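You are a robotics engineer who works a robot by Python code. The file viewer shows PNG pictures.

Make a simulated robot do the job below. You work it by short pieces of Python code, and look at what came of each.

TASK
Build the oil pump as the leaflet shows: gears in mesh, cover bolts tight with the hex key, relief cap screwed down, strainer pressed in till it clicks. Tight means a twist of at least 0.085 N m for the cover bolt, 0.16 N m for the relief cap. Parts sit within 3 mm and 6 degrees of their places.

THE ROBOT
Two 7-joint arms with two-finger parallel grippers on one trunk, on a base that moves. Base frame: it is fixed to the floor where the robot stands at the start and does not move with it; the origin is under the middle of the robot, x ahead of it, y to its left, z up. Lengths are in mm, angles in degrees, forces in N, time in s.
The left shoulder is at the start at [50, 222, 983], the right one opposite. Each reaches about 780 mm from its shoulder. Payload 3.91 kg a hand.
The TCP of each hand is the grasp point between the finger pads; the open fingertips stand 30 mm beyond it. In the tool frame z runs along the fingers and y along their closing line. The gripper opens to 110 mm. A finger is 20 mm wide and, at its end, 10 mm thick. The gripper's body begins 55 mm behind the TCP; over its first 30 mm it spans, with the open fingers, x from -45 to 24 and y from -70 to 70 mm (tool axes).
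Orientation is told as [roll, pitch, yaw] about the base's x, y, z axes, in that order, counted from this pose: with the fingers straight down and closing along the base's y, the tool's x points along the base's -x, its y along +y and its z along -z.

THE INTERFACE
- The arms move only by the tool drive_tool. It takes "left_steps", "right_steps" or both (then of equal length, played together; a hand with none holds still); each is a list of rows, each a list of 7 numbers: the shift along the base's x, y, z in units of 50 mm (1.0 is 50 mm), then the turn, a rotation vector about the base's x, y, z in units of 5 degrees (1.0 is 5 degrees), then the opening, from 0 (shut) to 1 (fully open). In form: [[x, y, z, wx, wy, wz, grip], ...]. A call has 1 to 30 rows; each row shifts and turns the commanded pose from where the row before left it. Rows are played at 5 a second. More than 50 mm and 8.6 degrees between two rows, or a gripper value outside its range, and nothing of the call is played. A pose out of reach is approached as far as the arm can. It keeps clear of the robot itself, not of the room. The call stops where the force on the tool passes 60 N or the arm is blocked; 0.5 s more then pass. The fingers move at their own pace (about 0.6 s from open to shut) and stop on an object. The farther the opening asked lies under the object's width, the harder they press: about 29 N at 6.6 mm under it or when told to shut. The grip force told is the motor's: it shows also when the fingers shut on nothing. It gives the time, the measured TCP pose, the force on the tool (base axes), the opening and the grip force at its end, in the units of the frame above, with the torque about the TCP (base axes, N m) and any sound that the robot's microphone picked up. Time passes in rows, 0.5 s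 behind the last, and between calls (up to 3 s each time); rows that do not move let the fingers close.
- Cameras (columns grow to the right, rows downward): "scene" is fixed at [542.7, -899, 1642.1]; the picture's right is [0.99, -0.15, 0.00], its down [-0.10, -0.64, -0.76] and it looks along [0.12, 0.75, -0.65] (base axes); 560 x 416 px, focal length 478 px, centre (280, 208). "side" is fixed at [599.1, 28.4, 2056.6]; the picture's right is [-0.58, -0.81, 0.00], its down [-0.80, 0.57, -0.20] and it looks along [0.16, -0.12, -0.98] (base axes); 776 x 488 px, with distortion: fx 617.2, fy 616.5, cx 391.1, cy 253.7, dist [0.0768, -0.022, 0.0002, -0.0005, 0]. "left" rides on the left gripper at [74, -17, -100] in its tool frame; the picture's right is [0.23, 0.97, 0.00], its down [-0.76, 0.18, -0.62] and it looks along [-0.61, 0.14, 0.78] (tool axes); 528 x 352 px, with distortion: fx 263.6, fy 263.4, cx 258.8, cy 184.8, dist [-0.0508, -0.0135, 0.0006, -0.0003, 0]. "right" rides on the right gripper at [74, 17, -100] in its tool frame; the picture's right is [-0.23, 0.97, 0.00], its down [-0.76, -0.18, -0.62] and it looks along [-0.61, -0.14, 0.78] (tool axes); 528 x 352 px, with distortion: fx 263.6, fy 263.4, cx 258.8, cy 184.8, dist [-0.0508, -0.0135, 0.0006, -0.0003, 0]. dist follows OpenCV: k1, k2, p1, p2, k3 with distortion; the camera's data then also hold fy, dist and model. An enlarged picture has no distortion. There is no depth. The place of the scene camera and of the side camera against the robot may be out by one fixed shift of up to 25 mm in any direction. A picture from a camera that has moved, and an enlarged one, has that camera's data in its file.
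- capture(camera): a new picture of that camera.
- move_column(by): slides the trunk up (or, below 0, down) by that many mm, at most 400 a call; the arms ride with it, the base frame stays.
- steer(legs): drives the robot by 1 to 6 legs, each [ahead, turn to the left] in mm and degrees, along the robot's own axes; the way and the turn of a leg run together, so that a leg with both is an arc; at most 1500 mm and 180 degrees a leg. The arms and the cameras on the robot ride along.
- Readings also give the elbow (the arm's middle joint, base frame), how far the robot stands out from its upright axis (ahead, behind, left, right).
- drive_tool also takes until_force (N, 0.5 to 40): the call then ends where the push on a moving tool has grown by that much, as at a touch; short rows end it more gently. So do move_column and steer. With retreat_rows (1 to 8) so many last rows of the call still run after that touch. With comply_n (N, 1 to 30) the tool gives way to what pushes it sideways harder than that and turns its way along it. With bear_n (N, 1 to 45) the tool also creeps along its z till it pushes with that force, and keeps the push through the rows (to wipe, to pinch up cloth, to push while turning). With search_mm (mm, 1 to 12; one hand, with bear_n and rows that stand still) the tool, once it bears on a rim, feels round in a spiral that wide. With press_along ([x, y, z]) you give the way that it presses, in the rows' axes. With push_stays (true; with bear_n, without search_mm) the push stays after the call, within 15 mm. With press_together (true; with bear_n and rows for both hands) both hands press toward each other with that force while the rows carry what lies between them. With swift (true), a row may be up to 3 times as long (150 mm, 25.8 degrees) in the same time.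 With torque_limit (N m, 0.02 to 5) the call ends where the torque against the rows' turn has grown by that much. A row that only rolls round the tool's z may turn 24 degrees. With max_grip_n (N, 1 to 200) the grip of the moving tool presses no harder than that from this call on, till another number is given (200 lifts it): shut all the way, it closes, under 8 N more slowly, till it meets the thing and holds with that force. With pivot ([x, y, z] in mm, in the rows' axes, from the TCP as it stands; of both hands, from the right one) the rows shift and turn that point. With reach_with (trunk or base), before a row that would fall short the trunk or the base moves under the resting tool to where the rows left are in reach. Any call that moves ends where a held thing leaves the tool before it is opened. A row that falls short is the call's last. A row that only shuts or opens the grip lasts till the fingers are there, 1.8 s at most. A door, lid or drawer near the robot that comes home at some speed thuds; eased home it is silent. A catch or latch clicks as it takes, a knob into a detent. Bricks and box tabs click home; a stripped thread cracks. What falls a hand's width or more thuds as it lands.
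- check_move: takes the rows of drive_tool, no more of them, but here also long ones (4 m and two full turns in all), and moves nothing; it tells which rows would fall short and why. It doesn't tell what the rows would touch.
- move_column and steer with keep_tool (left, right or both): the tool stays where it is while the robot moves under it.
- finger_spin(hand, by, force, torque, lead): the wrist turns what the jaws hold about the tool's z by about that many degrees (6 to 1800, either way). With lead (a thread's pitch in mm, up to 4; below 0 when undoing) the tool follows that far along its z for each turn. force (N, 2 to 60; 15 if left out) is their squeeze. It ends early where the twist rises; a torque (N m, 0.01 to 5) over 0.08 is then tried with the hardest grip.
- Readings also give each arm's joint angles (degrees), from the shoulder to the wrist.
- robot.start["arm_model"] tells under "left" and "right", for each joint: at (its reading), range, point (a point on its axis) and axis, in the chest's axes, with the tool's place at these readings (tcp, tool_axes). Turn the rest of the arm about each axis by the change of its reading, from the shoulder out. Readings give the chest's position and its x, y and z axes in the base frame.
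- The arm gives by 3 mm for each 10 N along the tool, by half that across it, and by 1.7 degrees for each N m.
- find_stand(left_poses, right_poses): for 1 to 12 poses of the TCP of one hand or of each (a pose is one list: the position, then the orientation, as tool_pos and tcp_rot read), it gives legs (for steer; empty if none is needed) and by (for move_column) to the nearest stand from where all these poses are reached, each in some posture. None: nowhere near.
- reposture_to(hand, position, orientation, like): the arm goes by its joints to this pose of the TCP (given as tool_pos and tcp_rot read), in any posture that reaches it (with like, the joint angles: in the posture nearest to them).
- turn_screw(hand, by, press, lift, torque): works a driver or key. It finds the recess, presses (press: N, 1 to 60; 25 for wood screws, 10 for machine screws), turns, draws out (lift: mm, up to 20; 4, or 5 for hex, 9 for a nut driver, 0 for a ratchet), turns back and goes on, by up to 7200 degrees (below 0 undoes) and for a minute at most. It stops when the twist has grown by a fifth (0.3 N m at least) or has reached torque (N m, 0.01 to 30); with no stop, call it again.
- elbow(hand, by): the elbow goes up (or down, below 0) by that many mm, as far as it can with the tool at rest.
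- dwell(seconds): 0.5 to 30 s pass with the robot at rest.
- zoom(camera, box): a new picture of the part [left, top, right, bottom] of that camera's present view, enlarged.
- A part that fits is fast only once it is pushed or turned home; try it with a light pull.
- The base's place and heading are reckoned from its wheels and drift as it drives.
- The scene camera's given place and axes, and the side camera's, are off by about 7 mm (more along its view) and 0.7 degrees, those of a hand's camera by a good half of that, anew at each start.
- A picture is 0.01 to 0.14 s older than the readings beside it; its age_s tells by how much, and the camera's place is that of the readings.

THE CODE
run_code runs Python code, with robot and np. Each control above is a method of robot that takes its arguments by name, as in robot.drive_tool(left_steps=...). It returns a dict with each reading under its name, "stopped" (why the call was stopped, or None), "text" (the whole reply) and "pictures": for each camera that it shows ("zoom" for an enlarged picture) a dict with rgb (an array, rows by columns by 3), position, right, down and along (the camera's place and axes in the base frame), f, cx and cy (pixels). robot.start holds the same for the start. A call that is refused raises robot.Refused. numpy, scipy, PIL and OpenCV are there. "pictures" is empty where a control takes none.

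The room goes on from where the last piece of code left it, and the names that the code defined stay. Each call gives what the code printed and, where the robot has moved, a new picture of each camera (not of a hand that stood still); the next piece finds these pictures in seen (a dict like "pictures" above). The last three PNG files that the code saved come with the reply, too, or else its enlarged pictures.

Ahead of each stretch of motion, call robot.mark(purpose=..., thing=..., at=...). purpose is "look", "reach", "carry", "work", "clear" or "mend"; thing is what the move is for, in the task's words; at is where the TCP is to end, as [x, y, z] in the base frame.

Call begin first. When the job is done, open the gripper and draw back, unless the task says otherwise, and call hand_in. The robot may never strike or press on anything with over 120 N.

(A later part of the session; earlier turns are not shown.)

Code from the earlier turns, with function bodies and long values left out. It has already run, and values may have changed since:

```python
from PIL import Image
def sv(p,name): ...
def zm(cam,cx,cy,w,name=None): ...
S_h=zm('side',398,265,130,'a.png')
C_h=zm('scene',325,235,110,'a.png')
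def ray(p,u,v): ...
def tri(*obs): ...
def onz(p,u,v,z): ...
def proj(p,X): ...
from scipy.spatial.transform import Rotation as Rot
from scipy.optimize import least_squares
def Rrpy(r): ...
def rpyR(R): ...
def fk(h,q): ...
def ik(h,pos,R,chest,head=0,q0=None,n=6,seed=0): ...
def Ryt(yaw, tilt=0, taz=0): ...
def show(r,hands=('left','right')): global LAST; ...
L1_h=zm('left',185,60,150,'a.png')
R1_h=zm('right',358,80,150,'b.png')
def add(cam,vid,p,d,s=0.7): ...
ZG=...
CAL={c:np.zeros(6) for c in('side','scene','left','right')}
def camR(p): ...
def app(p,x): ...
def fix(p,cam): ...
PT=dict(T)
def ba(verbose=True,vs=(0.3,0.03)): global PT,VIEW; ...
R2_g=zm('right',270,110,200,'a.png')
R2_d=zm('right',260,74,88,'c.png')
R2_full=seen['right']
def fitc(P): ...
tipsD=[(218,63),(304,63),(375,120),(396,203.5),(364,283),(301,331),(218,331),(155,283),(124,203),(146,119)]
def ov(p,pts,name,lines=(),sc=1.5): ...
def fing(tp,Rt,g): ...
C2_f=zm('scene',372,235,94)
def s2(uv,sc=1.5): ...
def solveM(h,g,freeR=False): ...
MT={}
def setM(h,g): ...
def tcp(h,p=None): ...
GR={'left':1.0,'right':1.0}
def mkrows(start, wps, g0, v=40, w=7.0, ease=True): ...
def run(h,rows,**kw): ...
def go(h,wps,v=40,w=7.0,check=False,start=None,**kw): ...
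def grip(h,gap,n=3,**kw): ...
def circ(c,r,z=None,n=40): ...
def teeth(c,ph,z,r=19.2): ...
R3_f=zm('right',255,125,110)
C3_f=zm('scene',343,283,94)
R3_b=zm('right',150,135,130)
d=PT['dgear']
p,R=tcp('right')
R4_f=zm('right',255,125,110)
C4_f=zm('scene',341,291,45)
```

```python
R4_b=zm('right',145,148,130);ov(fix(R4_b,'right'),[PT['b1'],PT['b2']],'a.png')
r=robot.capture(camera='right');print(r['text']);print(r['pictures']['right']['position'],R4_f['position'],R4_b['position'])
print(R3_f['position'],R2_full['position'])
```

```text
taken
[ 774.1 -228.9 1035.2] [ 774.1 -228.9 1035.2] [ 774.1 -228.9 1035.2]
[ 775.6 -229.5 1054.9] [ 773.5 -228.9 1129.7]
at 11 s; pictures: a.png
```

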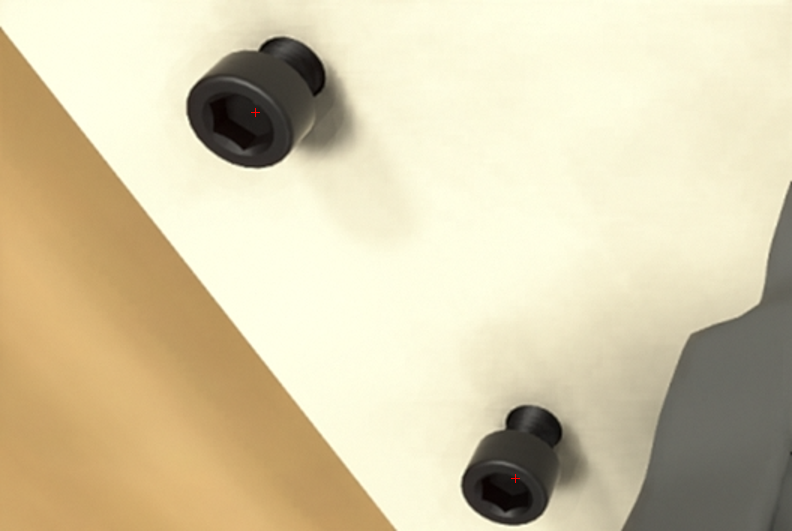

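```python
add('right',4,R4_b,{'b1':s2((236,123)),'b2':s2((507,492))},1.5)
add('right',4,R4_f,{'dgear':s2((409,399)),'t0':s2((329,76)),'t1':s2((497,76)),'t9':s2((189,176)),'t6':s2((340,521)),'t5':s2((483,521))},1.5)
add('right',3,R3_f,{'t9':s2((196,68)),'t8':s2((163,200)),'t7':s2((216,321)),'t6':s2((326,390)),'t5':s2((459,390)),'t2':s2((583,66))},1.5)
add('right',2,R2_d,dict(zip(['t%d'%i for i in (0,1,2,3,4,5,6,7,8,9)],tipsD)),1.5)
add('scene',0,C3_f,{'t0':s2((377,299)),'t1':s2((429,303)),'t2':s2((471,329)),'t3':s2((488,371)),'t4':s2((474,410)),'t5':s2((430,431)),'t6':s2((376,428)),'t7':s2((333,401)),'t8':s2((316,360))},1.0)
ZG.append(['t%d'%i for i in range(10)])
ba(False,vs=(1.2,0.15));setM('right',111);setM('left',111)
print(VIEW)
for n in('dgear','t0','igear','b1','b2','h_FL','h_NR','h_NL','h_FR'):print(n,PT[n])
def tcpv(h,vid,p):
    q=app(p,CAL[h]+VIEW[(h,vid)]);R=camR(q)@MT[h][1].T
    return q['position']-R@MT[h][0],R
for vid,pp in((2,R2_d),(3,R3_f),(4,R4_f)):
    a,b=tcpv('right',vid,pp);print(vid,a,rpyR(b),tcp('right',pp)[0])
a,b=tcpv('right',4,R4_f);C4_f=zm('scene',343,288,94);ov(fix(C4_f,'scene'),[PT['dgear']],'b.png',fing(a,b,21.4),sc=2)
a,b=tcpv('right',3,R3_f);ov(fix(C3_f,'scene'),[PT['dgear']],'a.png',fing(a,b,27),sc=2)
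```

```text
rms 0.49 bad [('left', 1, 'relief', [0.7, 2.8])]
side [-1.56 13.62 -5.15 -0.17 -0.05 -0.06] [3.36 4.21 4.19 0.21 0.16 0.22]
scene [ 0.04 -0.95 10.12 -0.04  0.05 -0.19] [3.12 3.18 3.58 0.13 0.19 0.17]
left [-1.85  1.81 -1.44  0.08 -0.06 -0.08] [2.15 2.24 2.33 0.19 0.21 0.22]
right [ 2.64  3.24  7.77 -0.16  0.16 -0.01] [1.39 2.19 2.34 0.2  0.2  0.21]
right [ 64.45  16.54 -95.19  -0.04   0.03   0.31   9.65] [-0.14 -0.15  0.16  0.25  0.13  0.   -0.13 -0.1  -0.08  0.06  0.63 -0.7 ]
left [  72.96  -20.04 -103.71   -0.06   -0.3    -0.26    9.32] [ 0.21 -1.09 -0.18  1.22 -0.54  0.81  0.54 -0.9  -0.12 -0.59 -0.52 -1.37]
{('left', 1): array([-0.28,  0.28, -0.22,  0.01, -0.01, -0.01]), ('right', 1): array([0.66, 0.14, 0.17, 0.05, 0.02, 0.  ]), ('right', 2): array([ 0.14,  0.38, -0.39, -0.06,  0.02, -0.05]), ('right', 3): array([-0.4 ,  0.61, -0.49,  0.  , -0.03, -0.01]), ('right', 4): array([-0.  , -0.68,  1.83, -0.01,  0.01,  0.06])}
dgear [ 759.75 -301.38  914.69]
t0 [ 758.66 -282.38  902.75]
igear [ 765.66 -376.39  914.82]
b1 [ 682.88 -282.19  892.25]
b2 [ 686.84 -330.09  892.25]
h_FL [781.48 -27.48 910.17]
h_NR [ 732.89 -123.59  910.15]
h_NL [725.66 -31.74 910.17]
h_FR [ 788.8  -119.27  910.16]
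2 [ 757.54 -301.02 1030.93] [ -0.44   0.17 -89.73] [ 757.41 -300.82 1030.32]
3 [ 759.92 -301.76  956.34] [  0.25   0.03 -90.02] [ 760.41 -301.7   955.58]
4 [ 758.43 -301.84  934.18] [  0.11  -0.06 -90.06] [ 758.54 -301.22  936.02]
at 11 s; pictures: b.png, a.png
```

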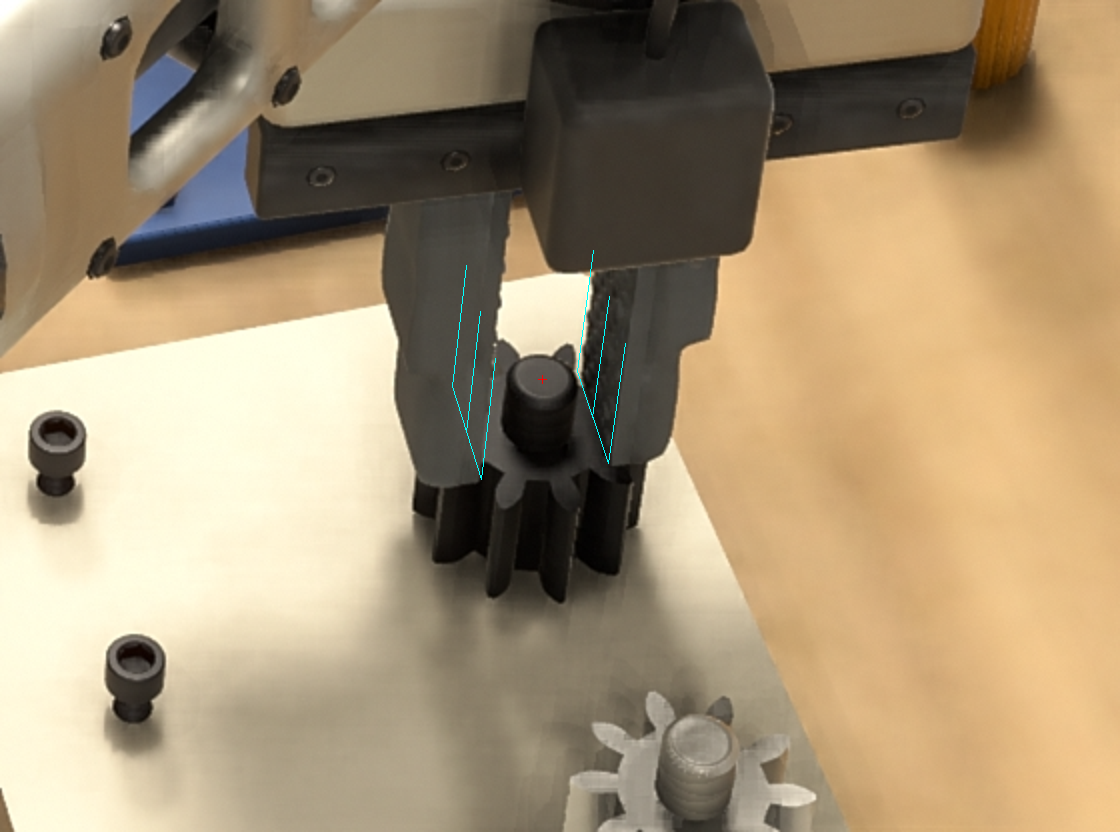

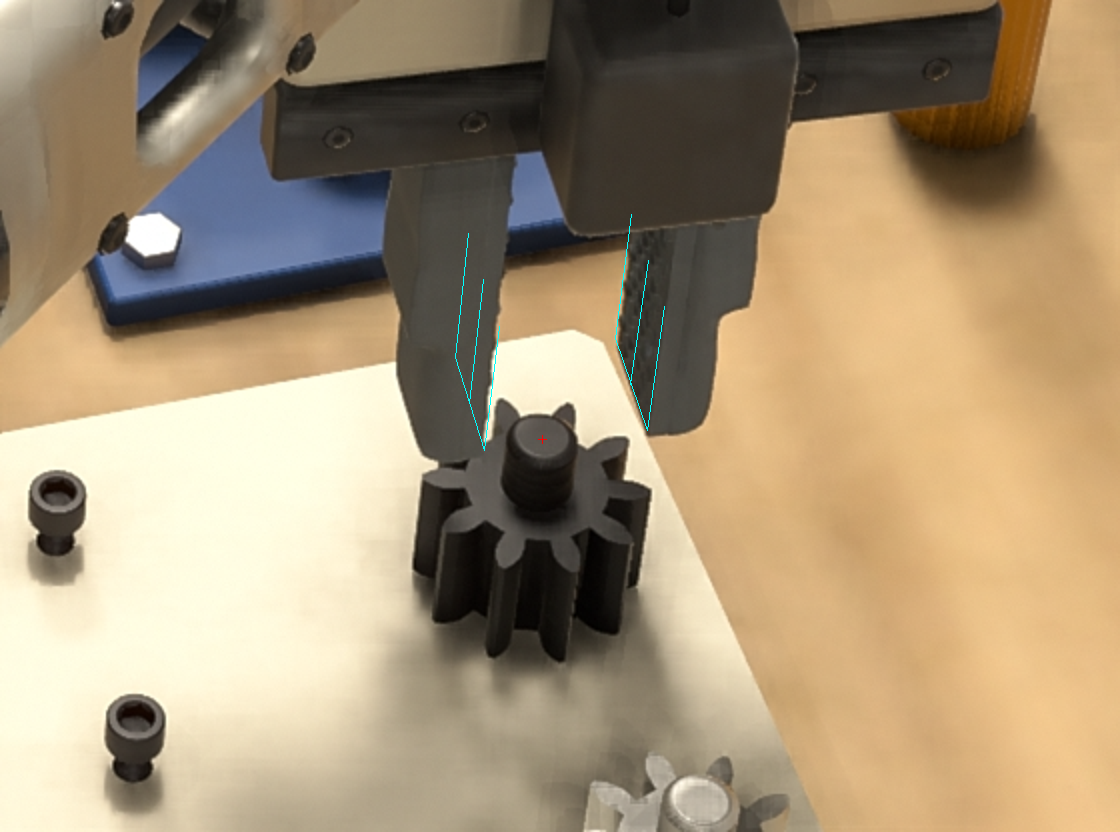

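```python
def rel(h,d,gap=None,n=1,rot=(0,0,0),hold=0,**kw):
    g=GR[h] if gap is None else gap/110
    rows=[[*(np.array(d,float)/50/n),*(np.array(rot,float)/5/n),g]]*n+[[0,0,0,0,0,0,g]]*hold
    return run(h,[[float(x) for x in r] for r in rows],**kw)
robot.mark(purpose='reach',thing='drive gear',at=[759.8,-301.4,935])
r=run('right',[[1.2/50,0.3/50,2.8/50,0,0,0,20/110],[0,0,0,0,0,0,16/110],[0,0,0,0,0,0,0],[0,0,0,0,0,0,0]])
print(tcp('right'))
R5_f=zm('right',255,125,110,'a.png');R5_b=zm('right',145,148,130,'b.png');C5_f=zm('scene',343,288,70,'c.png')
```

```text
right [760.3, -303.1, 935.9] [0.0, -0.1, -90.3] F [-1.1, 0.0, 0.5] T [0.01, 0.08, -0.01] gap 11.0 29.0 q [109.0, 63.0, -106.0, 106.0, -81.0, 89.0, -49.0]
  > right joints allow a turn about the tool's z of: [220.0, -120.0]
(array([ 760.78, -301.61,  935.53]), array([[ 0.,  1., -0.],
       [ 1., -0.,  0.],
       [ 0., -0., -1.]]))
at 12 s; pictures: scene, right, side, a.png, b.png, c.png
```

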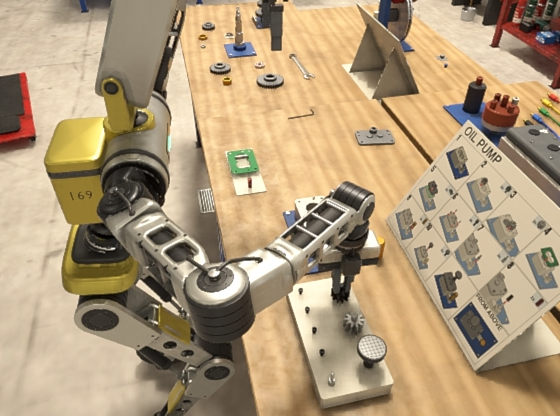

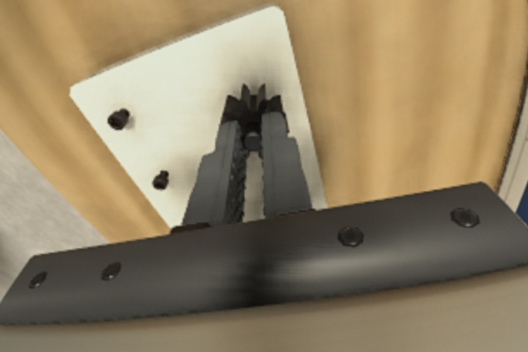

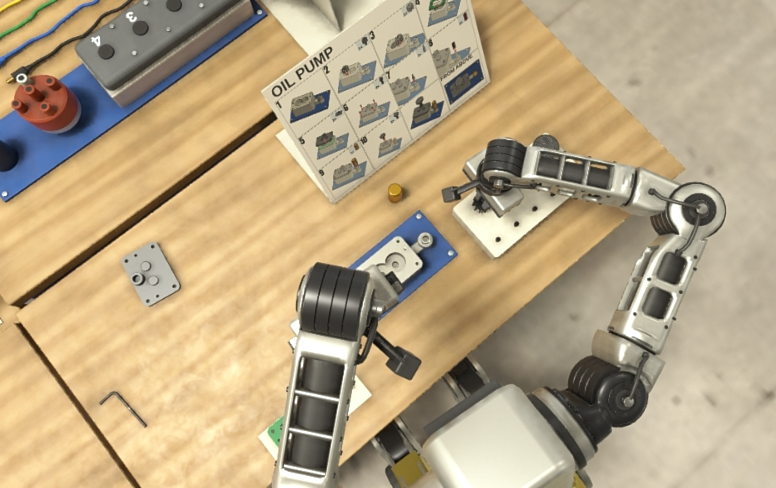

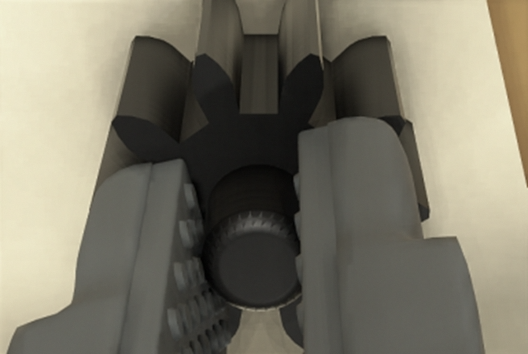

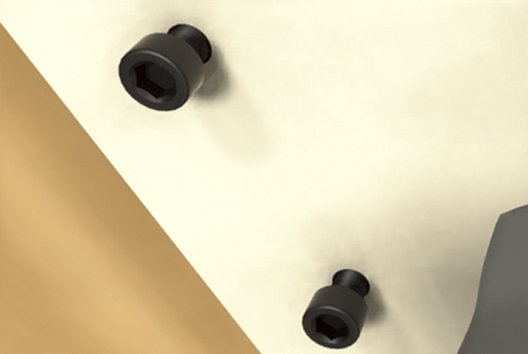

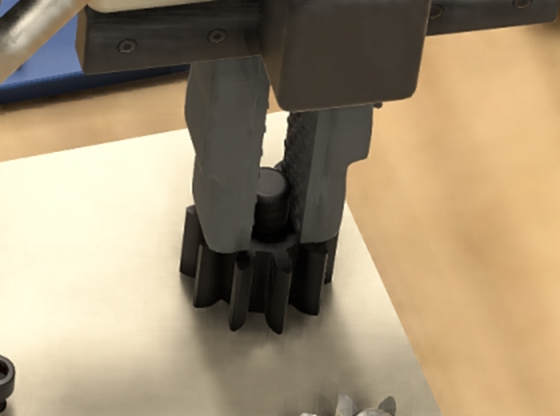

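```python
from scipy.ndimage import map_coordinates, gaussian_filter
def Rz(a): return Rot.from_euler('z',a,degrees=True).as_matrix()
def frame4(FR,NR,FL,NL):
    c=(FR+NR+FL+NL)/4;ey=(FL+NL-FR-NR)/2;ex=(FR+FL-NR-NL)/2
    yaw=np.degrees(np.arctan2(-ey[0],ey[1]))*.7+np.degrees(np.arctan2(ex[1],ex[0]))*.3
    return c,yaw,np.linalg.norm(ex),np.linalg.norm(ey)
HC,HY,ex,ey=frame4(PT['h_FR'],PT['h_NR'],PT['h_FL'],PT['h_NL']);print(HC,HY,ex,ey)
def H(x,y,z=0): return HC+Rz(HY)@np.array([x,y,z],float)
def toH(X): return Rz(-HY)@(np.array(X)-HC)
for n in('pinR_top','pinL_top','relief','plate_NR','plate_FR','plate_NL','plate_FL','plate_c_NR','k_long'):print(n,toH(PT[n]))
def projN(p,X):
    r=np.array(X,float)-p['position'];z=r@p['along']
    return np.stack([p['cx']+p['f']*(r@p['right'])/z,p['cy']+p['f']*(r@p['down'])/z],-1)
def edges(p,X,Tn,rng=6,thr=4,sig=1.0):
    # X 3D points on an outline, Tn their 3D tangents; returns the found image edge points
    im=gaussian_filter(np.asarray(p['rgb']).astype(float),(sig,sig,0))
    uv=projN(p,X);t=projN(p,X+0.05*Tn)-uv;t/=np.linalg.norm(t,axis=1)[:,None];n=np.c_[t[:,1],-t[:,0]]
    s=np.arange(-rng,rng+.01,.25);S=uv[:,None]+s[None,:,None]*n[:,None]
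    g=np.stack([map_coordinates(im[...,c],[S[...,1],S[...,0]],order=1,mode='nearest') for c in range(3)],-1)
    gr=np.linalg.norm(np.gradient(g,.25,axis=1),axis=2)/1.73
    gr=gaussian_filter(gr,(0,1.5));k=gr.argmax(1);m=gr.max(1)
    ok=(m>thr)&(k>0)&(k<len(s)-1)&(uv[:,0]>3)&(uv[:,1]>3)&(uv[:,0]<im.shape[1]-4)&(uv[:,1]<im.shape[0]-4)
    return uv+s[k][:,None]*n,n,ok
def cpts(c,r,a0=0,a1=360,n=48,R=np.eye(3)):
    a=np.radians(np.linspace(a0,a1,n,endpoint=(a1-a0)<360))
    return np.array(c)+r*np.c_[np.cos(a),np.sin(a),0*a]@R.T,np.c_[-np.sin(a),np.cos(a),0*a]@R.T
def fitcirc(ps,c,r,arc=(0,360),freez=False,rng=5,fixr=False):
    x=np.r_[c,r].astype(float);z0=c[2]
    for it,rg in enumerate((rng,max(2.5,rng/2),2)):
        E=[]
        for p in ps:
            X,Tn=cpts(x[:3],x[3],*arc);E.append(edges(p,X,Tn,rg))
        def F(y):
            X,Tn=cpts(y[:3],y[3],*arc)
            return np.r_[np.concatenate([((projN(p,X)-e)*n).sum(1)[ok] for p,(e,n,ok) in zip(ps,E)]),(y[2]-z0)*(0.01 if freez else 100),(y[3]-r)*(100 if fixr else .01)]
        s=least_squares(F,x,loss='cauchy',f_scale=.5);x=s.x
    return x,np.median(np.abs(s.fun)),len(s.fun)
Sh,Ch=fix(S_h,'side'),fix(C_h,'scene');Lh=app(L1_h,CAL['left']+VIEW[('left',1)]);Rh=app(R1_h,CAL['right']+VIEW[('right',1)])
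for nm,c,r,arc in[('FR',H(28,-46),3.3,(0,360)),('NR',H(-28,-46),3.3,(0,360)),('FL',H(28,46),3.3,(0,360)),('NL',H(-28,46),3.3,(0,360)),('pL',H(0,16),19.7,(-45,235)),('pR',H(0,-16),19.7,(135,405))]:
    x,e,n=fitcirc([Sh,Ch,Lh],c,r,arc,True);print(nm,toH(x[:3]),x[3].round(2),round(e,2),n)
for dz in(-18,-20,-22):
  for nm,c,r in[('sL',H(0,16,dz),6.4),('sR',H(0,-16,dz),6.4)]:
    x,e,n=fitcirc([Sh,Lh,Rh],c,r,(0,360),True);print(nm,toH(x[:3]),x[3].round(2),round(e,2),n)
def rrect(hx,hy,r,z,Fn):
    out=[]
    for sx,sy,a0 in((1,1,0),(-1,1,90),(-1,-1,180),(1,-1,270)):
        for a in np.radians(np.linspace(a0,a0+90,6)): out.append(Fn(sx*(hx-r)+r*np.cos(a),sy*(hy-r)+r*np.sin(a),z))
    return out+[out[0]]
hl=[circ(H(sx*28,sy*46),3.3) for sx in(1,-1) for sy in(1,-1)]+[circ(H(0,s*16),19.7) for s in(1,-1)]+[circ(H(0,s*16,-20),6.4) for s in(1,-1)]+[rrect(36,54,8,0,H)]
ov(Sh,[],'a.png',hl);ov(Ch,[],'b.png',hl)
```

```text
[757.21 -75.52 910.16] 4.489708750641949 56.03138728106282 92.10981677689188
pinR_top [  7.78 -46.86   7.04]
pinL_top [ 7.82 47.21  7.22]
relief [ -0.36 -92.34 -11.58]
plate_NR [ -49.14 -119.25  -50.85]
plate_FR [  49.16 -119.32  -50.84]
plate_NL [-49.03  69.27 -50.86]
plate_FL [ 49.13  69.11 -50.85]
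plate_c_NR [ -59.82 -129.8   -55.75]
k_long [ 67.69 532.04 -59.14]
FR [ 27.92 -46.06   0.11] 3.03 0.25 146
NR [-28.11 -46.07   0.2 ] 3.04 0.25 146
FL [27.95 45.98  0.35] 3.02 0.25 146
NL [-28.05  46.03   0.33] 3.05 0.26 146
pL [-0.08 16.3   0.18] 19.57 0.24 146
pR [ -0.13 -16.32   0.19] 19.58 0.24 146
sL [  0.03  16.33 -24.6 ] 6.47 0.22 146
sR [ -0.12 -16.35 -25.12] 6.58 0.33 146
sL [  0.03  16.34 -24.59] 6.47 0.24 146
sR [ -0.12 -16.34 -25.11] 6.59 0.29 146
sL [  0.03  16.33 -24.58] 6.47 0.24 146
sR [ -0.14 -16.34 -25.07] 6.59 0.26 146
at 12 s; pictures: a.png, b.png
```

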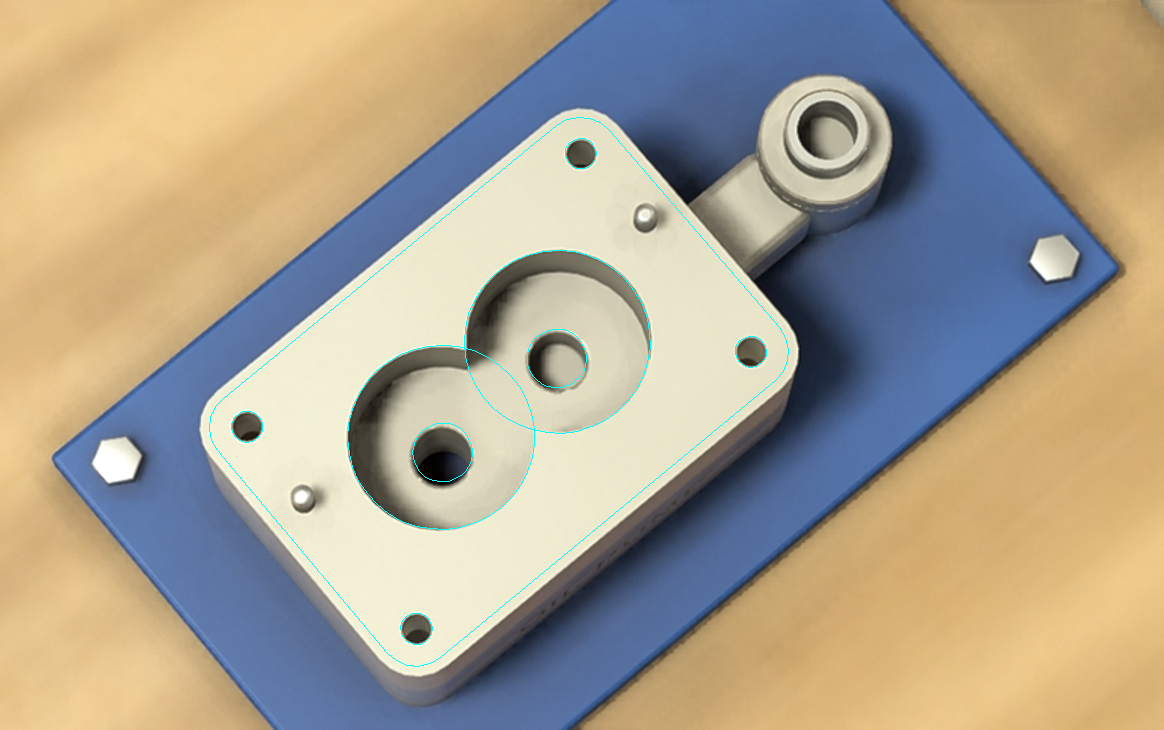

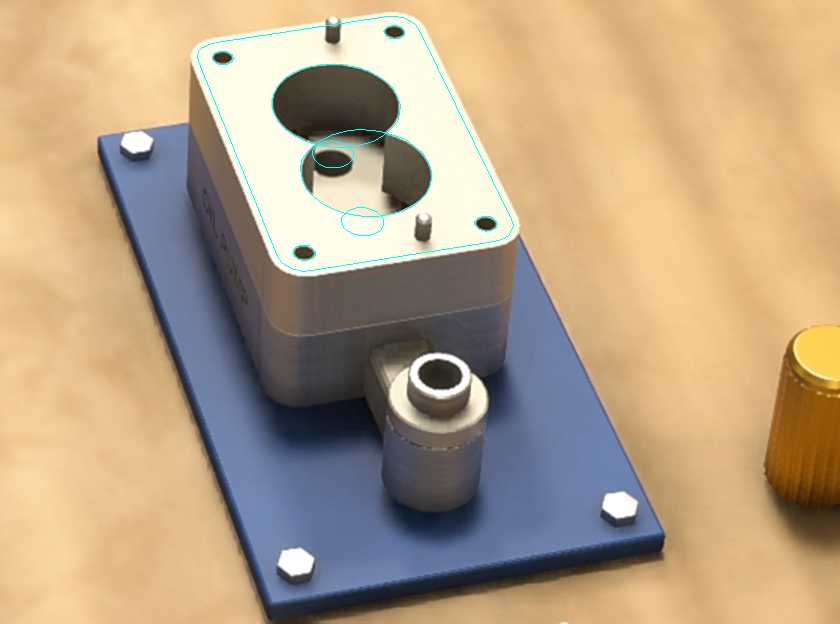

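```python
HC=HC+np.array([-0.06,0,0.2])
GC,GY,ex,ey=frame4(PT['g_FR'],PT['g_NR'],PT['g_FL'],PT['g_NL']);print(GC,GY,ex,ey)
def pad(a,b):
    n=max(len(a),len(b))
    return a+[[0,0,0,0,0,0,a[-1][6]]]*(n-len(a)),b+[[0,0,0,0,0,0,b[-1][6]]]*(n-len(b))
def run2(lr,rr,check=False,**kw):
    lr,rr=pad(lr,rr)
    if check: print(len(lr),robot.check_move(left_steps=lr,right_steps=rr)['text']);return
    r=robot.drive_tool(left_steps=lr,right_steps=rr,**kw);GR['left']=lr[-1][6];GR['right']=rr[-1][6];show(r);return r
pR,RR_=tcp('right');pR=np.array([759.9,-301.5,935.0])
pl=H(0,16.3)
rr=mkrows((pR,Ryt(-90)),[([pR[0],pR[1],970],None,None),([pR[0],pR[1]+8,1005],None,None),([pR[0],pR[1]+45,1020],None,None),([pl[0],pl[1]-30,1020],None,None),([pl[0],pl[1],1008],None,None)],0,v=[14,25,35,40,25])
lr=mkrows(tcp('left'),[([GC[0]+25,GC[1]-40,1150],Ryt(50),None),([GC[0],GC[1],985],Ryt(GY+90),96)],1.0,v=30)
run2(lr,rr,check=True)
```

```text
[613.2  224.58 863.84] 4.46599707290452 56.14936551985655 92.31014469494006
15 every row is in reach
at 12 s; pictures: scene, side
```

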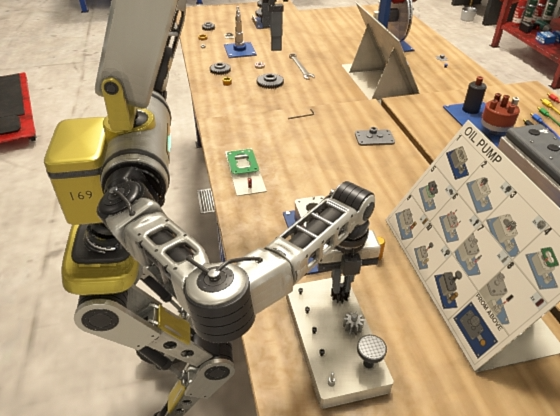

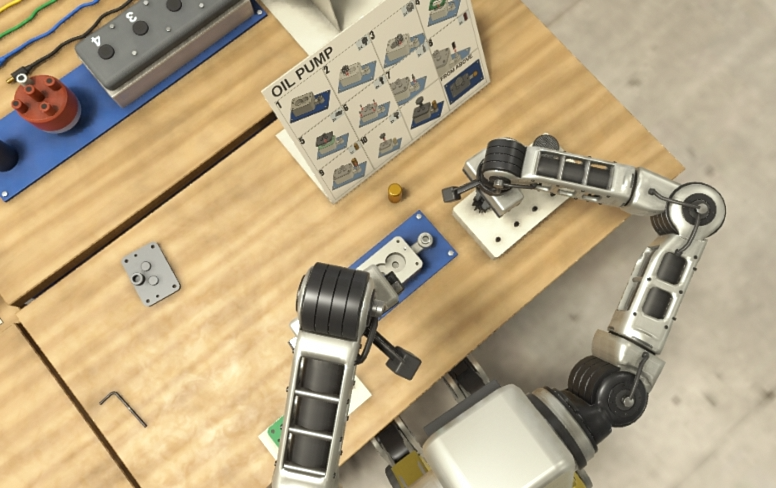

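```python
robot.mark(purpose='carry',thing='drive gear',at=[pl[0],pl[1],1008])
r=run2(lr,rr)
print(tcp('right')[0],tcp('left')[0],rpyR(tcp('left')[1]))
R6=zm('right',255,95,200,'a.png');C6=zm('scene',318,195,110,'b.png')
```

```text
left [613.0, 224.5, 985.1] [-0.1, -0.2, 94.5] F [0.4, 0.1, 0.1] T [0.03, -0.04, 0.0] gap 96.2 0.1 q [143.0, 63.0, -124.0, 138.0, -65.0, 84.0, -19.0]
right [755.1, -62.6, 1010.5] [0.1, -0.4, -90.3] F [0.0, 0.8, -1.6] T [0.02, 0.02, 0.05] gap 11.0 28.9 q [114.0, 24.0, -99.0, 96.0, -68.0, 90.0, -20.0]
  > left joints allow a turn about the tool's z of: [150.0, -190.0]
  > right joints allow a turn about the tool's z of: [220.0, -150.0]
[ 757.82  -60.02 1008.76] [610.7  222.42 986.01] [ 0.26  0.1  94.45]
at 16 s; pictures: scene, right, left, side, a.png, b.png
```

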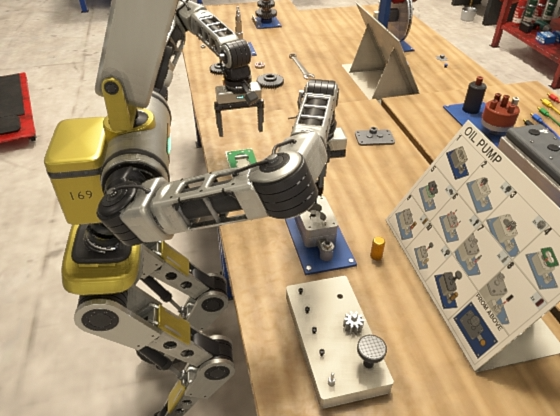

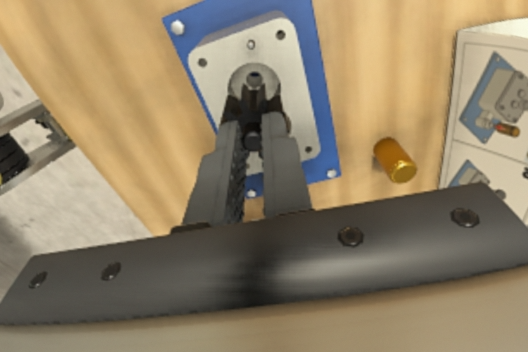

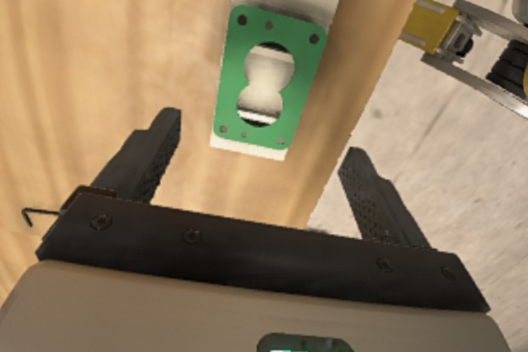

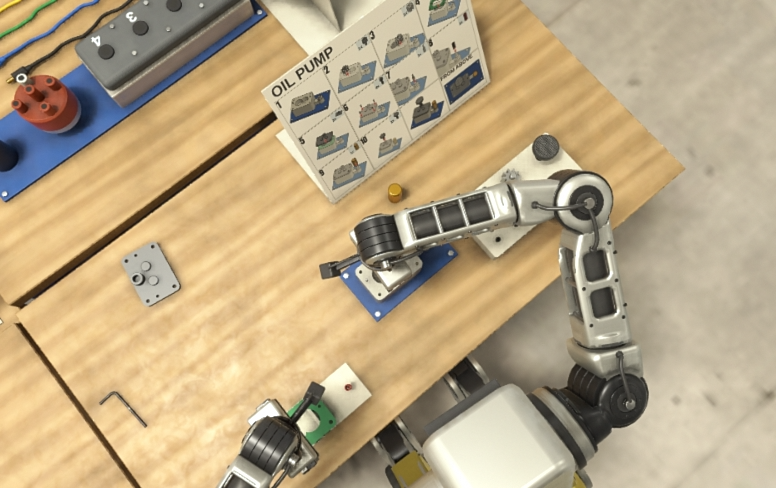

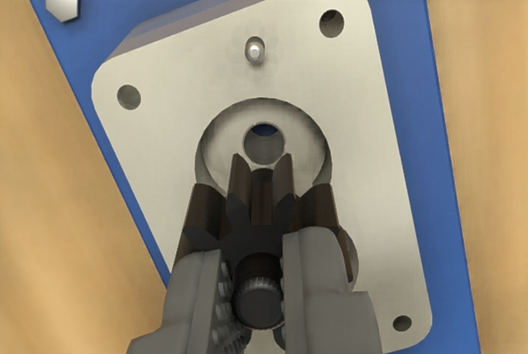

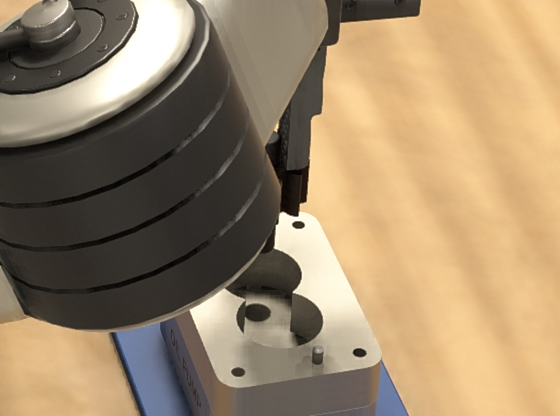

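```python
def lpts(a,b,n=20):
    a,b=np.array(a),np.array(b);t=(b-a)/np.linalg.norm(b-a)
    return a+np.linspace(0,1,n)[:,None]*(b-a),np.tile(t,(n,1))
def pnp(h,pics,feats,name=None,rngs=(14,6,3,2),prior=(1.5,0.2),x0=None):
    # pose correction of this hand view from model edges; feats=list of (X,Tn)
    if isinstance(pics,dict): pics=[pics]
    X=np.vstack([f[0] for f in feats]);Tn=np.vstack([f[1] for f in feats]);x=np.zeros(6) if x0 is None else np.array(x0,float)
    for rg in rngs:
        E=[edges(app(p,CAL[h]+x),X,Tn,rg) for p in pics]
        def F(y):
            return np.r_[np.concatenate([((projN(app(p,CAL[h]+y),X)-e)*n).sum(1)[ok] for p,(e,n,ok) in zip(pics,E)])/1.0,y[:3]/prior[0]*1.0,y[3:]/prior[1]*1.0]
        s=least_squares(F,x,loss='cauchy',f_scale=max(.6,rg/6));x=s.x
    res=s.fun[:-6];print('pnp',x,'med',np.median(np.abs(res)).round(2),'inl',int((np.abs(res)<1).sum()),'/',len(res))
    q=app(pics[0],CAL[h]+x)
    if name: ov(q,[],name,[f[0] for f in feats])
    R=camR(q)@MT[h][1].T;p=q['position']-R@MT[h][0];print('   tcp',p,rpyR(R))
    return p,R,x
def hole(sx,sy,z=0,r=3.03): return cpts(H(28*sx,46*sy,z),r,n=24)
fe=[hole(1,1),hole(-1,1),hole(1,-1),cpts(H(0,16.3),19.6,0,180),cpts(H(0,16.3,-24.6),6.47,0,200,24),lpts(H(38,-40),H(38,45),30),lpts(H(-38,0),H(-38,45),20)]
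p6,Q6,x6=pnp('right',R6,fe,'a.png')
G6=zm('right',255,118,88);sv(G6,'b.png')
Image.fromarray((255*(np.asarray(G6['rgb'])/255.)**.55).astype(np.uint8)).resize((1056,708),Image.BICUBIC).save('b.png')
```

```text
pnp [-1.65 -0.33  0.37  0.09 -0.01  0.09] med 0.24 inl 192 / 192
   tcp [ 756.25  -59.46 1008.14] [  0.02   0.03 -90.12]
at 16 s; pictures: a.png, b.png
```

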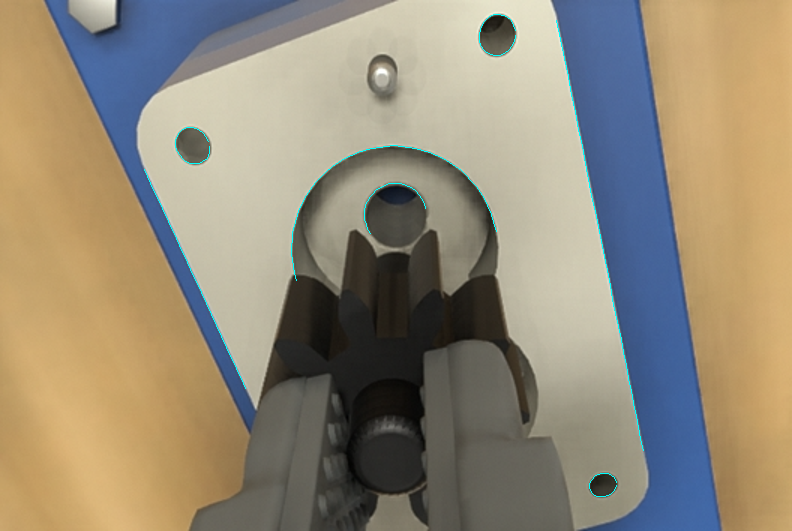

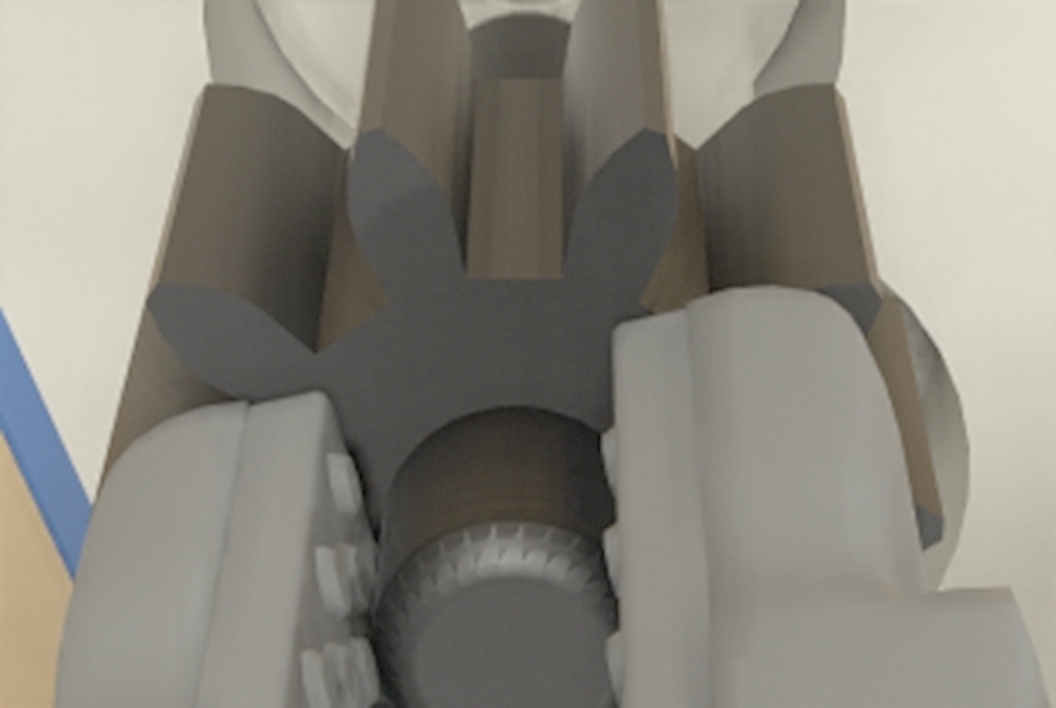

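```python
def fitgear(obs,c0,ph0,tiltprior=0.5):
    # obs: (pic,u,v,tooth index or 's' for the stub top,dz)
    def F(x):
        Rg=Rot.from_rotvec(np.radians([x[4],x[5],0])).as_matrix();e=[]
        for p,u,v,k,dz in obs:
            l=np.array([0,0,dz]) if k=='s' else np.array([19.2*np.cos(np.radians(x[3]+36*k)),19.2*np.sin(np.radians(x[3]+36*k)),dz])
            e+=list(proj(p,x[:3]+Rg@l)-[u,v])
        return np.r_[e,x[4:6]/tiltprior]
    s=least_squares(F,np.r_[c0,ph0,0,0]);print('gear',s.x,'res',s.fun.round(1));return s.x
q=app(G6,CAL['right']+x6);q2=app(R6,CAL['right']+x6)
ob=[(q,*s2(uv,2),k,dz) for uv,k,dz in[((372,133),2,0),((657,133),1,0),((152,295),3,0),((879,293),0,0),((941,529),-1,0),((202,91),3,-24),((839,89),0,-24)]]
ob+=[(q2,*s2((355,231)),2,-24),(q2,*s2((434,231)),1,-24)]
xg=fitgear(ob,p6-[0,0,32],22.7)
print('pocket',H(0,16.3),'offset in hand',xg[:3]-p6)
ov(fix(C6,'scene'),[xg[:3]-[0,0,k] for k in(24,34,44,54)],'a.png',[circ(xg[:3]-[0,0,24],19.2),circ(xg[:3]-[0,0,48],6)])
```

```text
gear [755.92 -59.63 975.33  22.59   0.03  -0.15] res [-0.5  0.3 -0.1  0.1  0.8 -0.6 -0.7 -0.2  1.2  0.5  0.3 -0.1 -0.4  0.5 -1.1 -0.5 -0.2 -0.6  0.1 -0.3]
pocket [755.87 -59.27 910.36] offset in hand [ -0.32  -0.17 -32.81]
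at 16 s; pictures: a.png
```

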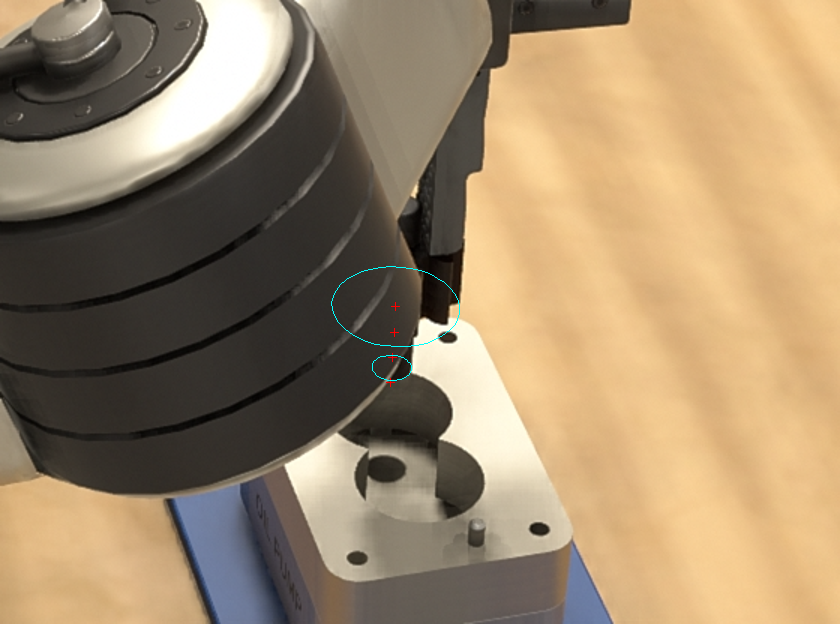

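```python
BEL={'right':(p6.copy(),Q6.copy())}
offg=xg[:3]-p6
def mv(h,wps,v=40,w=7.0,check=False,hold=0,**kw):
    rows=mkrows(BEL[h],wps,GR[h],v,w);rows+=[[0,0,0,0,0,0,rows[-1][6]]]*hold
    if check: print(len(rows),robot.check_move(**{h+'_steps':rows})['text']);return
    r=run(h,rows,**kw)
    Rl=[x[1] for x in wps if x[1] is not None]
    BEL[h]=(np.array(wps[-1][0],float),Rl[-1] if Rl else BEL[h][1])
    print('   aim',BEL[h][0],'cam',tcp(h)[0]);return r
tg=H(0,16.3,24+3.5)-offg
robot.mark(purpose='carry',thing='drive gear',at=list(H(0,16.3,-0.5)-offg))
mv('right',[(tg,None,None)],v=12)
R7=zm('right',255,95,220)
fe=[hole(1,1),hole(-1,1),cpts(H(0,16.3),19.6,40,140),lpts(H(38,-10),H(38,45),30),lpts(H(-38,20),H(-38,45),20),lpts(H(-28,56),H(28,56),20)]
p7,Q7,x7=pnp('right',R7,fe,'a.png');print('gear now',p7+offg-H(0,16.3))
```

```text
right [756.7, -60.9, 970.8] [0.1, -0.4, -90.3] F [0.0, 0.5, -1.6] T [-0.02, 0.02, -0.01] gap 11.0 29.4 q [111.0, 25.0, -101.0, 99.0, -72.0, 86.0, -18.0]
  > right joints allow a turn about the tool's z of: [220.0, -150.0]
   aim [756.19 -59.1  970.67] cam [757.55 -59.03 971.04]
pnp [-1.21  0.5   0.16 -0.03 -0.1   0.04] med 0.01 inl 166 / 166
   tcp [756.05 -59.21 971.26] [ -0.16  -0.12 -90.12]
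gear now [-0.14 -0.11 28.09]
at 17 s; pictures: scene, right, side, a.png
```

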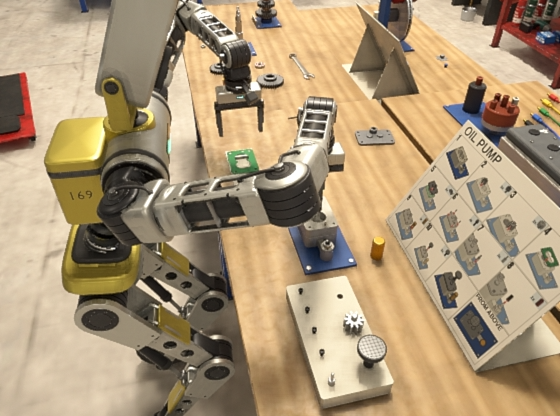

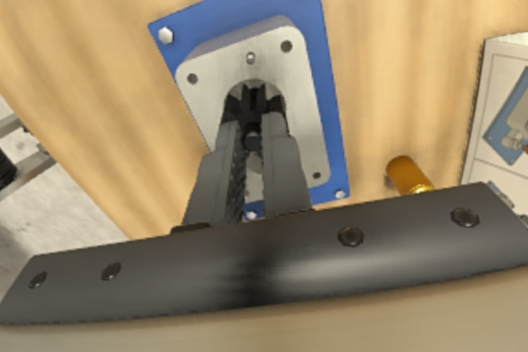

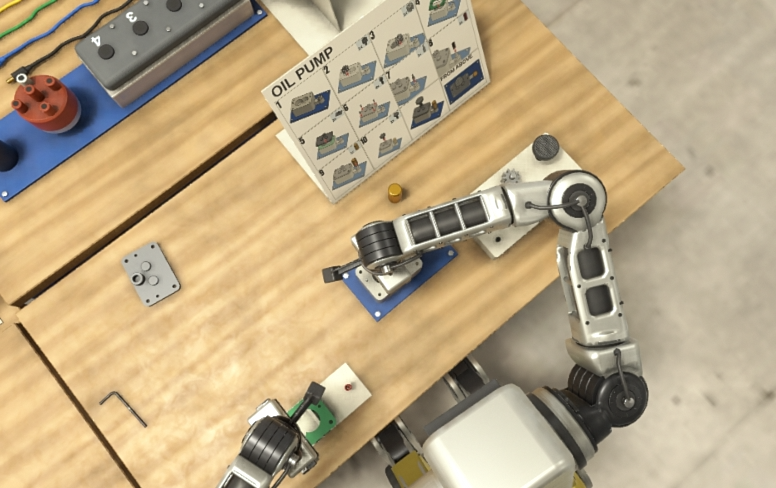

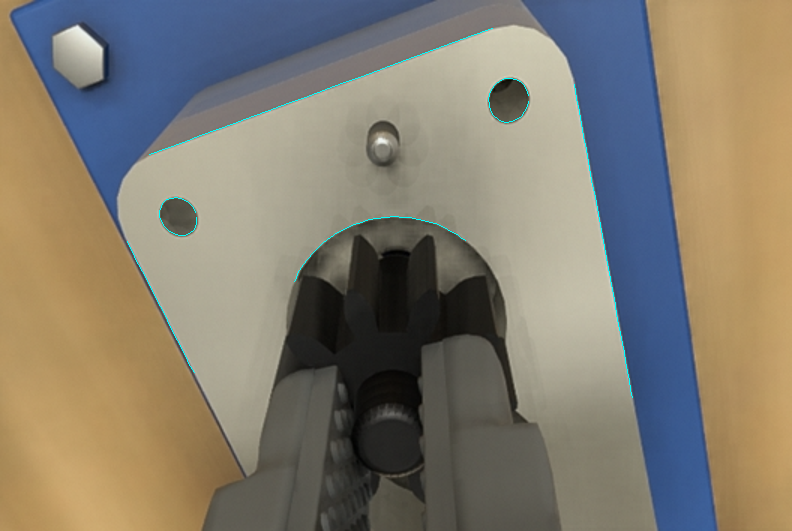

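```python
r=rel('right',[0.1,0.1,-30],n=8,until_force=5)
R8=zm('right',255,105,240)
fe=[hole(1,1),hole(-1,1),cpts(H(0,16.3),19.6,50,130),lpts(H(38,-10),H(38,45),30),lpts(H(-38,30),H(-38,45),20),lpts(H(-28,56),H(28,56),20)]
p8,Q8,x8=pnp('right',R8,fe,'a.png');print('gear now',p8+offg-H(0,16.3))
```

```text
right [756.2, -60.9, 942.2] [0.1, -0.3, -90.3] F [-0.3, -0.9, -1.4] T [-0.01, 0.0, 0.01] gap 11.0 28.9 q [108.0, 25.0, -103.0, 100.0, -75.0, 83.0, -17.0]
  > right joints allow a turn about the tool's z of: [210.0, -150.0]
pnp [-0.57  0.15  0.1   0.01 -0.04 -0.09] med 0.01 inl 166 / 166
   tcp [756.52 -59.63 941.6 ] [ -0.18  -0.04 -90.1 ]
gear now [ 0.33 -0.53 -1.57]
at 19 s; pictures: scene, right, side, a.png
```

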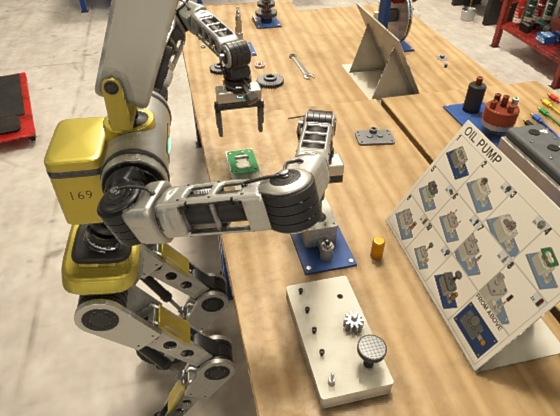

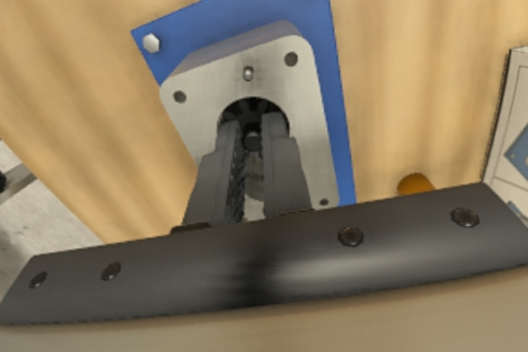

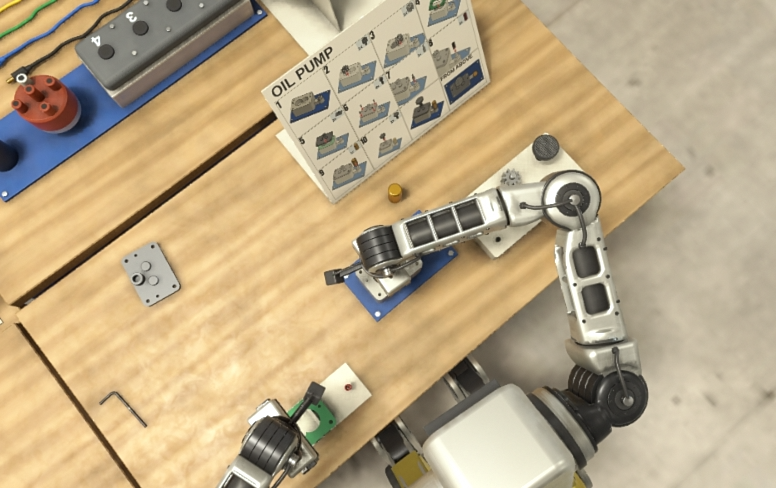

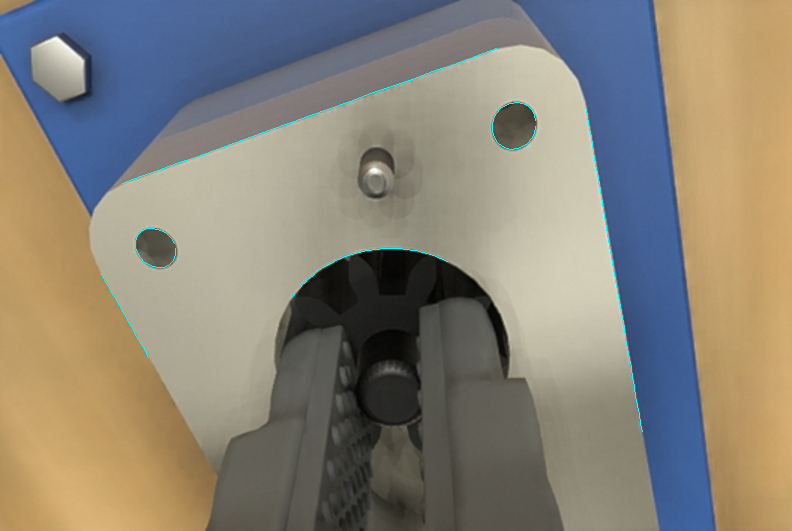

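```python
tipsI=[(281,248),(313,248),(337,267),(343,293),(332,316),(307,331),(277,331),(253,317),(246,292),(255,265)]
q=app(R2_g,CAL['right']+VIEW[('right',2)])
Q=np.array([onz(q,u,v,PT['t0'][2]) for u,v in tipsI]);c,rr_,s=fitc(Q);ph=(np.degrees(np.arctan2(*(Q[:,:2]-c).T[::-1]))%36);print(c,rr_,s,ph.round(1),ph.mean())
BEL['right']=(np.array([756.3,-59.4,941.4]),Ryt(-90.1))
robot.mark(purpose='clear',thing='drive gear',at=[756.3,-59.4,985])
grip('right',15.5,2)
ig=PT['igear']
robot.mark(purpose='reach',thing='idler gear',at=[ig[0],ig[1],952])
mv('right',[([756.3,-59.4,962],None,17),([757,-85,990],None,22),([ig[0],ig[1]+35,990],Ryt(-90),22),([ig[0],ig[1],965],None,22),([ig[0],ig[1],952],None,22)],v=[18,30,45,25,14])
R9=zm('right',255,120,130,'a.png');S9=zm('side',390,268,100,'b.png');C9=zm('scene',354,315,70,'c.png')
```

```text
[ 765.87 -376.67] 19.263867811694194 0.35327829764900454 [22.3 23.5 21.9 21.2 23.3 23.7 23.5 24.  23.6 21.7] 22.861302515773573
right [756.3, -60.9, 942.0] [0.1, -0.3, -90.3] F [0.0, 0.5, 1.0] T [0.0, 0.04, -0.01] gap 15.3 0.0 q [108.0, 25.0, -103.0, 100.0, -75.0, 83.0, -17.0]
  > right joints allow a turn about the tool's z of: [210.0, -150.0]
right [764.6, -379.3, 950.6] [0.1, -0.4, -90.3] F [0.4, -0.4, 0.6] T [0.02, -0.01, 0.0] gap 21.6 0.2 q [110.0, 70.0, -105.0, 98.0, -83.0, 94.0, -62.0]
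  > right joints allow a turn about the tool's z of: [230.0, -110.0]
   aim [ 765.66 -376.39  952.  ] cam [ 766.02 -378.27  951.7 ]
at 23 s; pictures: scene, right, side, a.png, b.png, c.png
```

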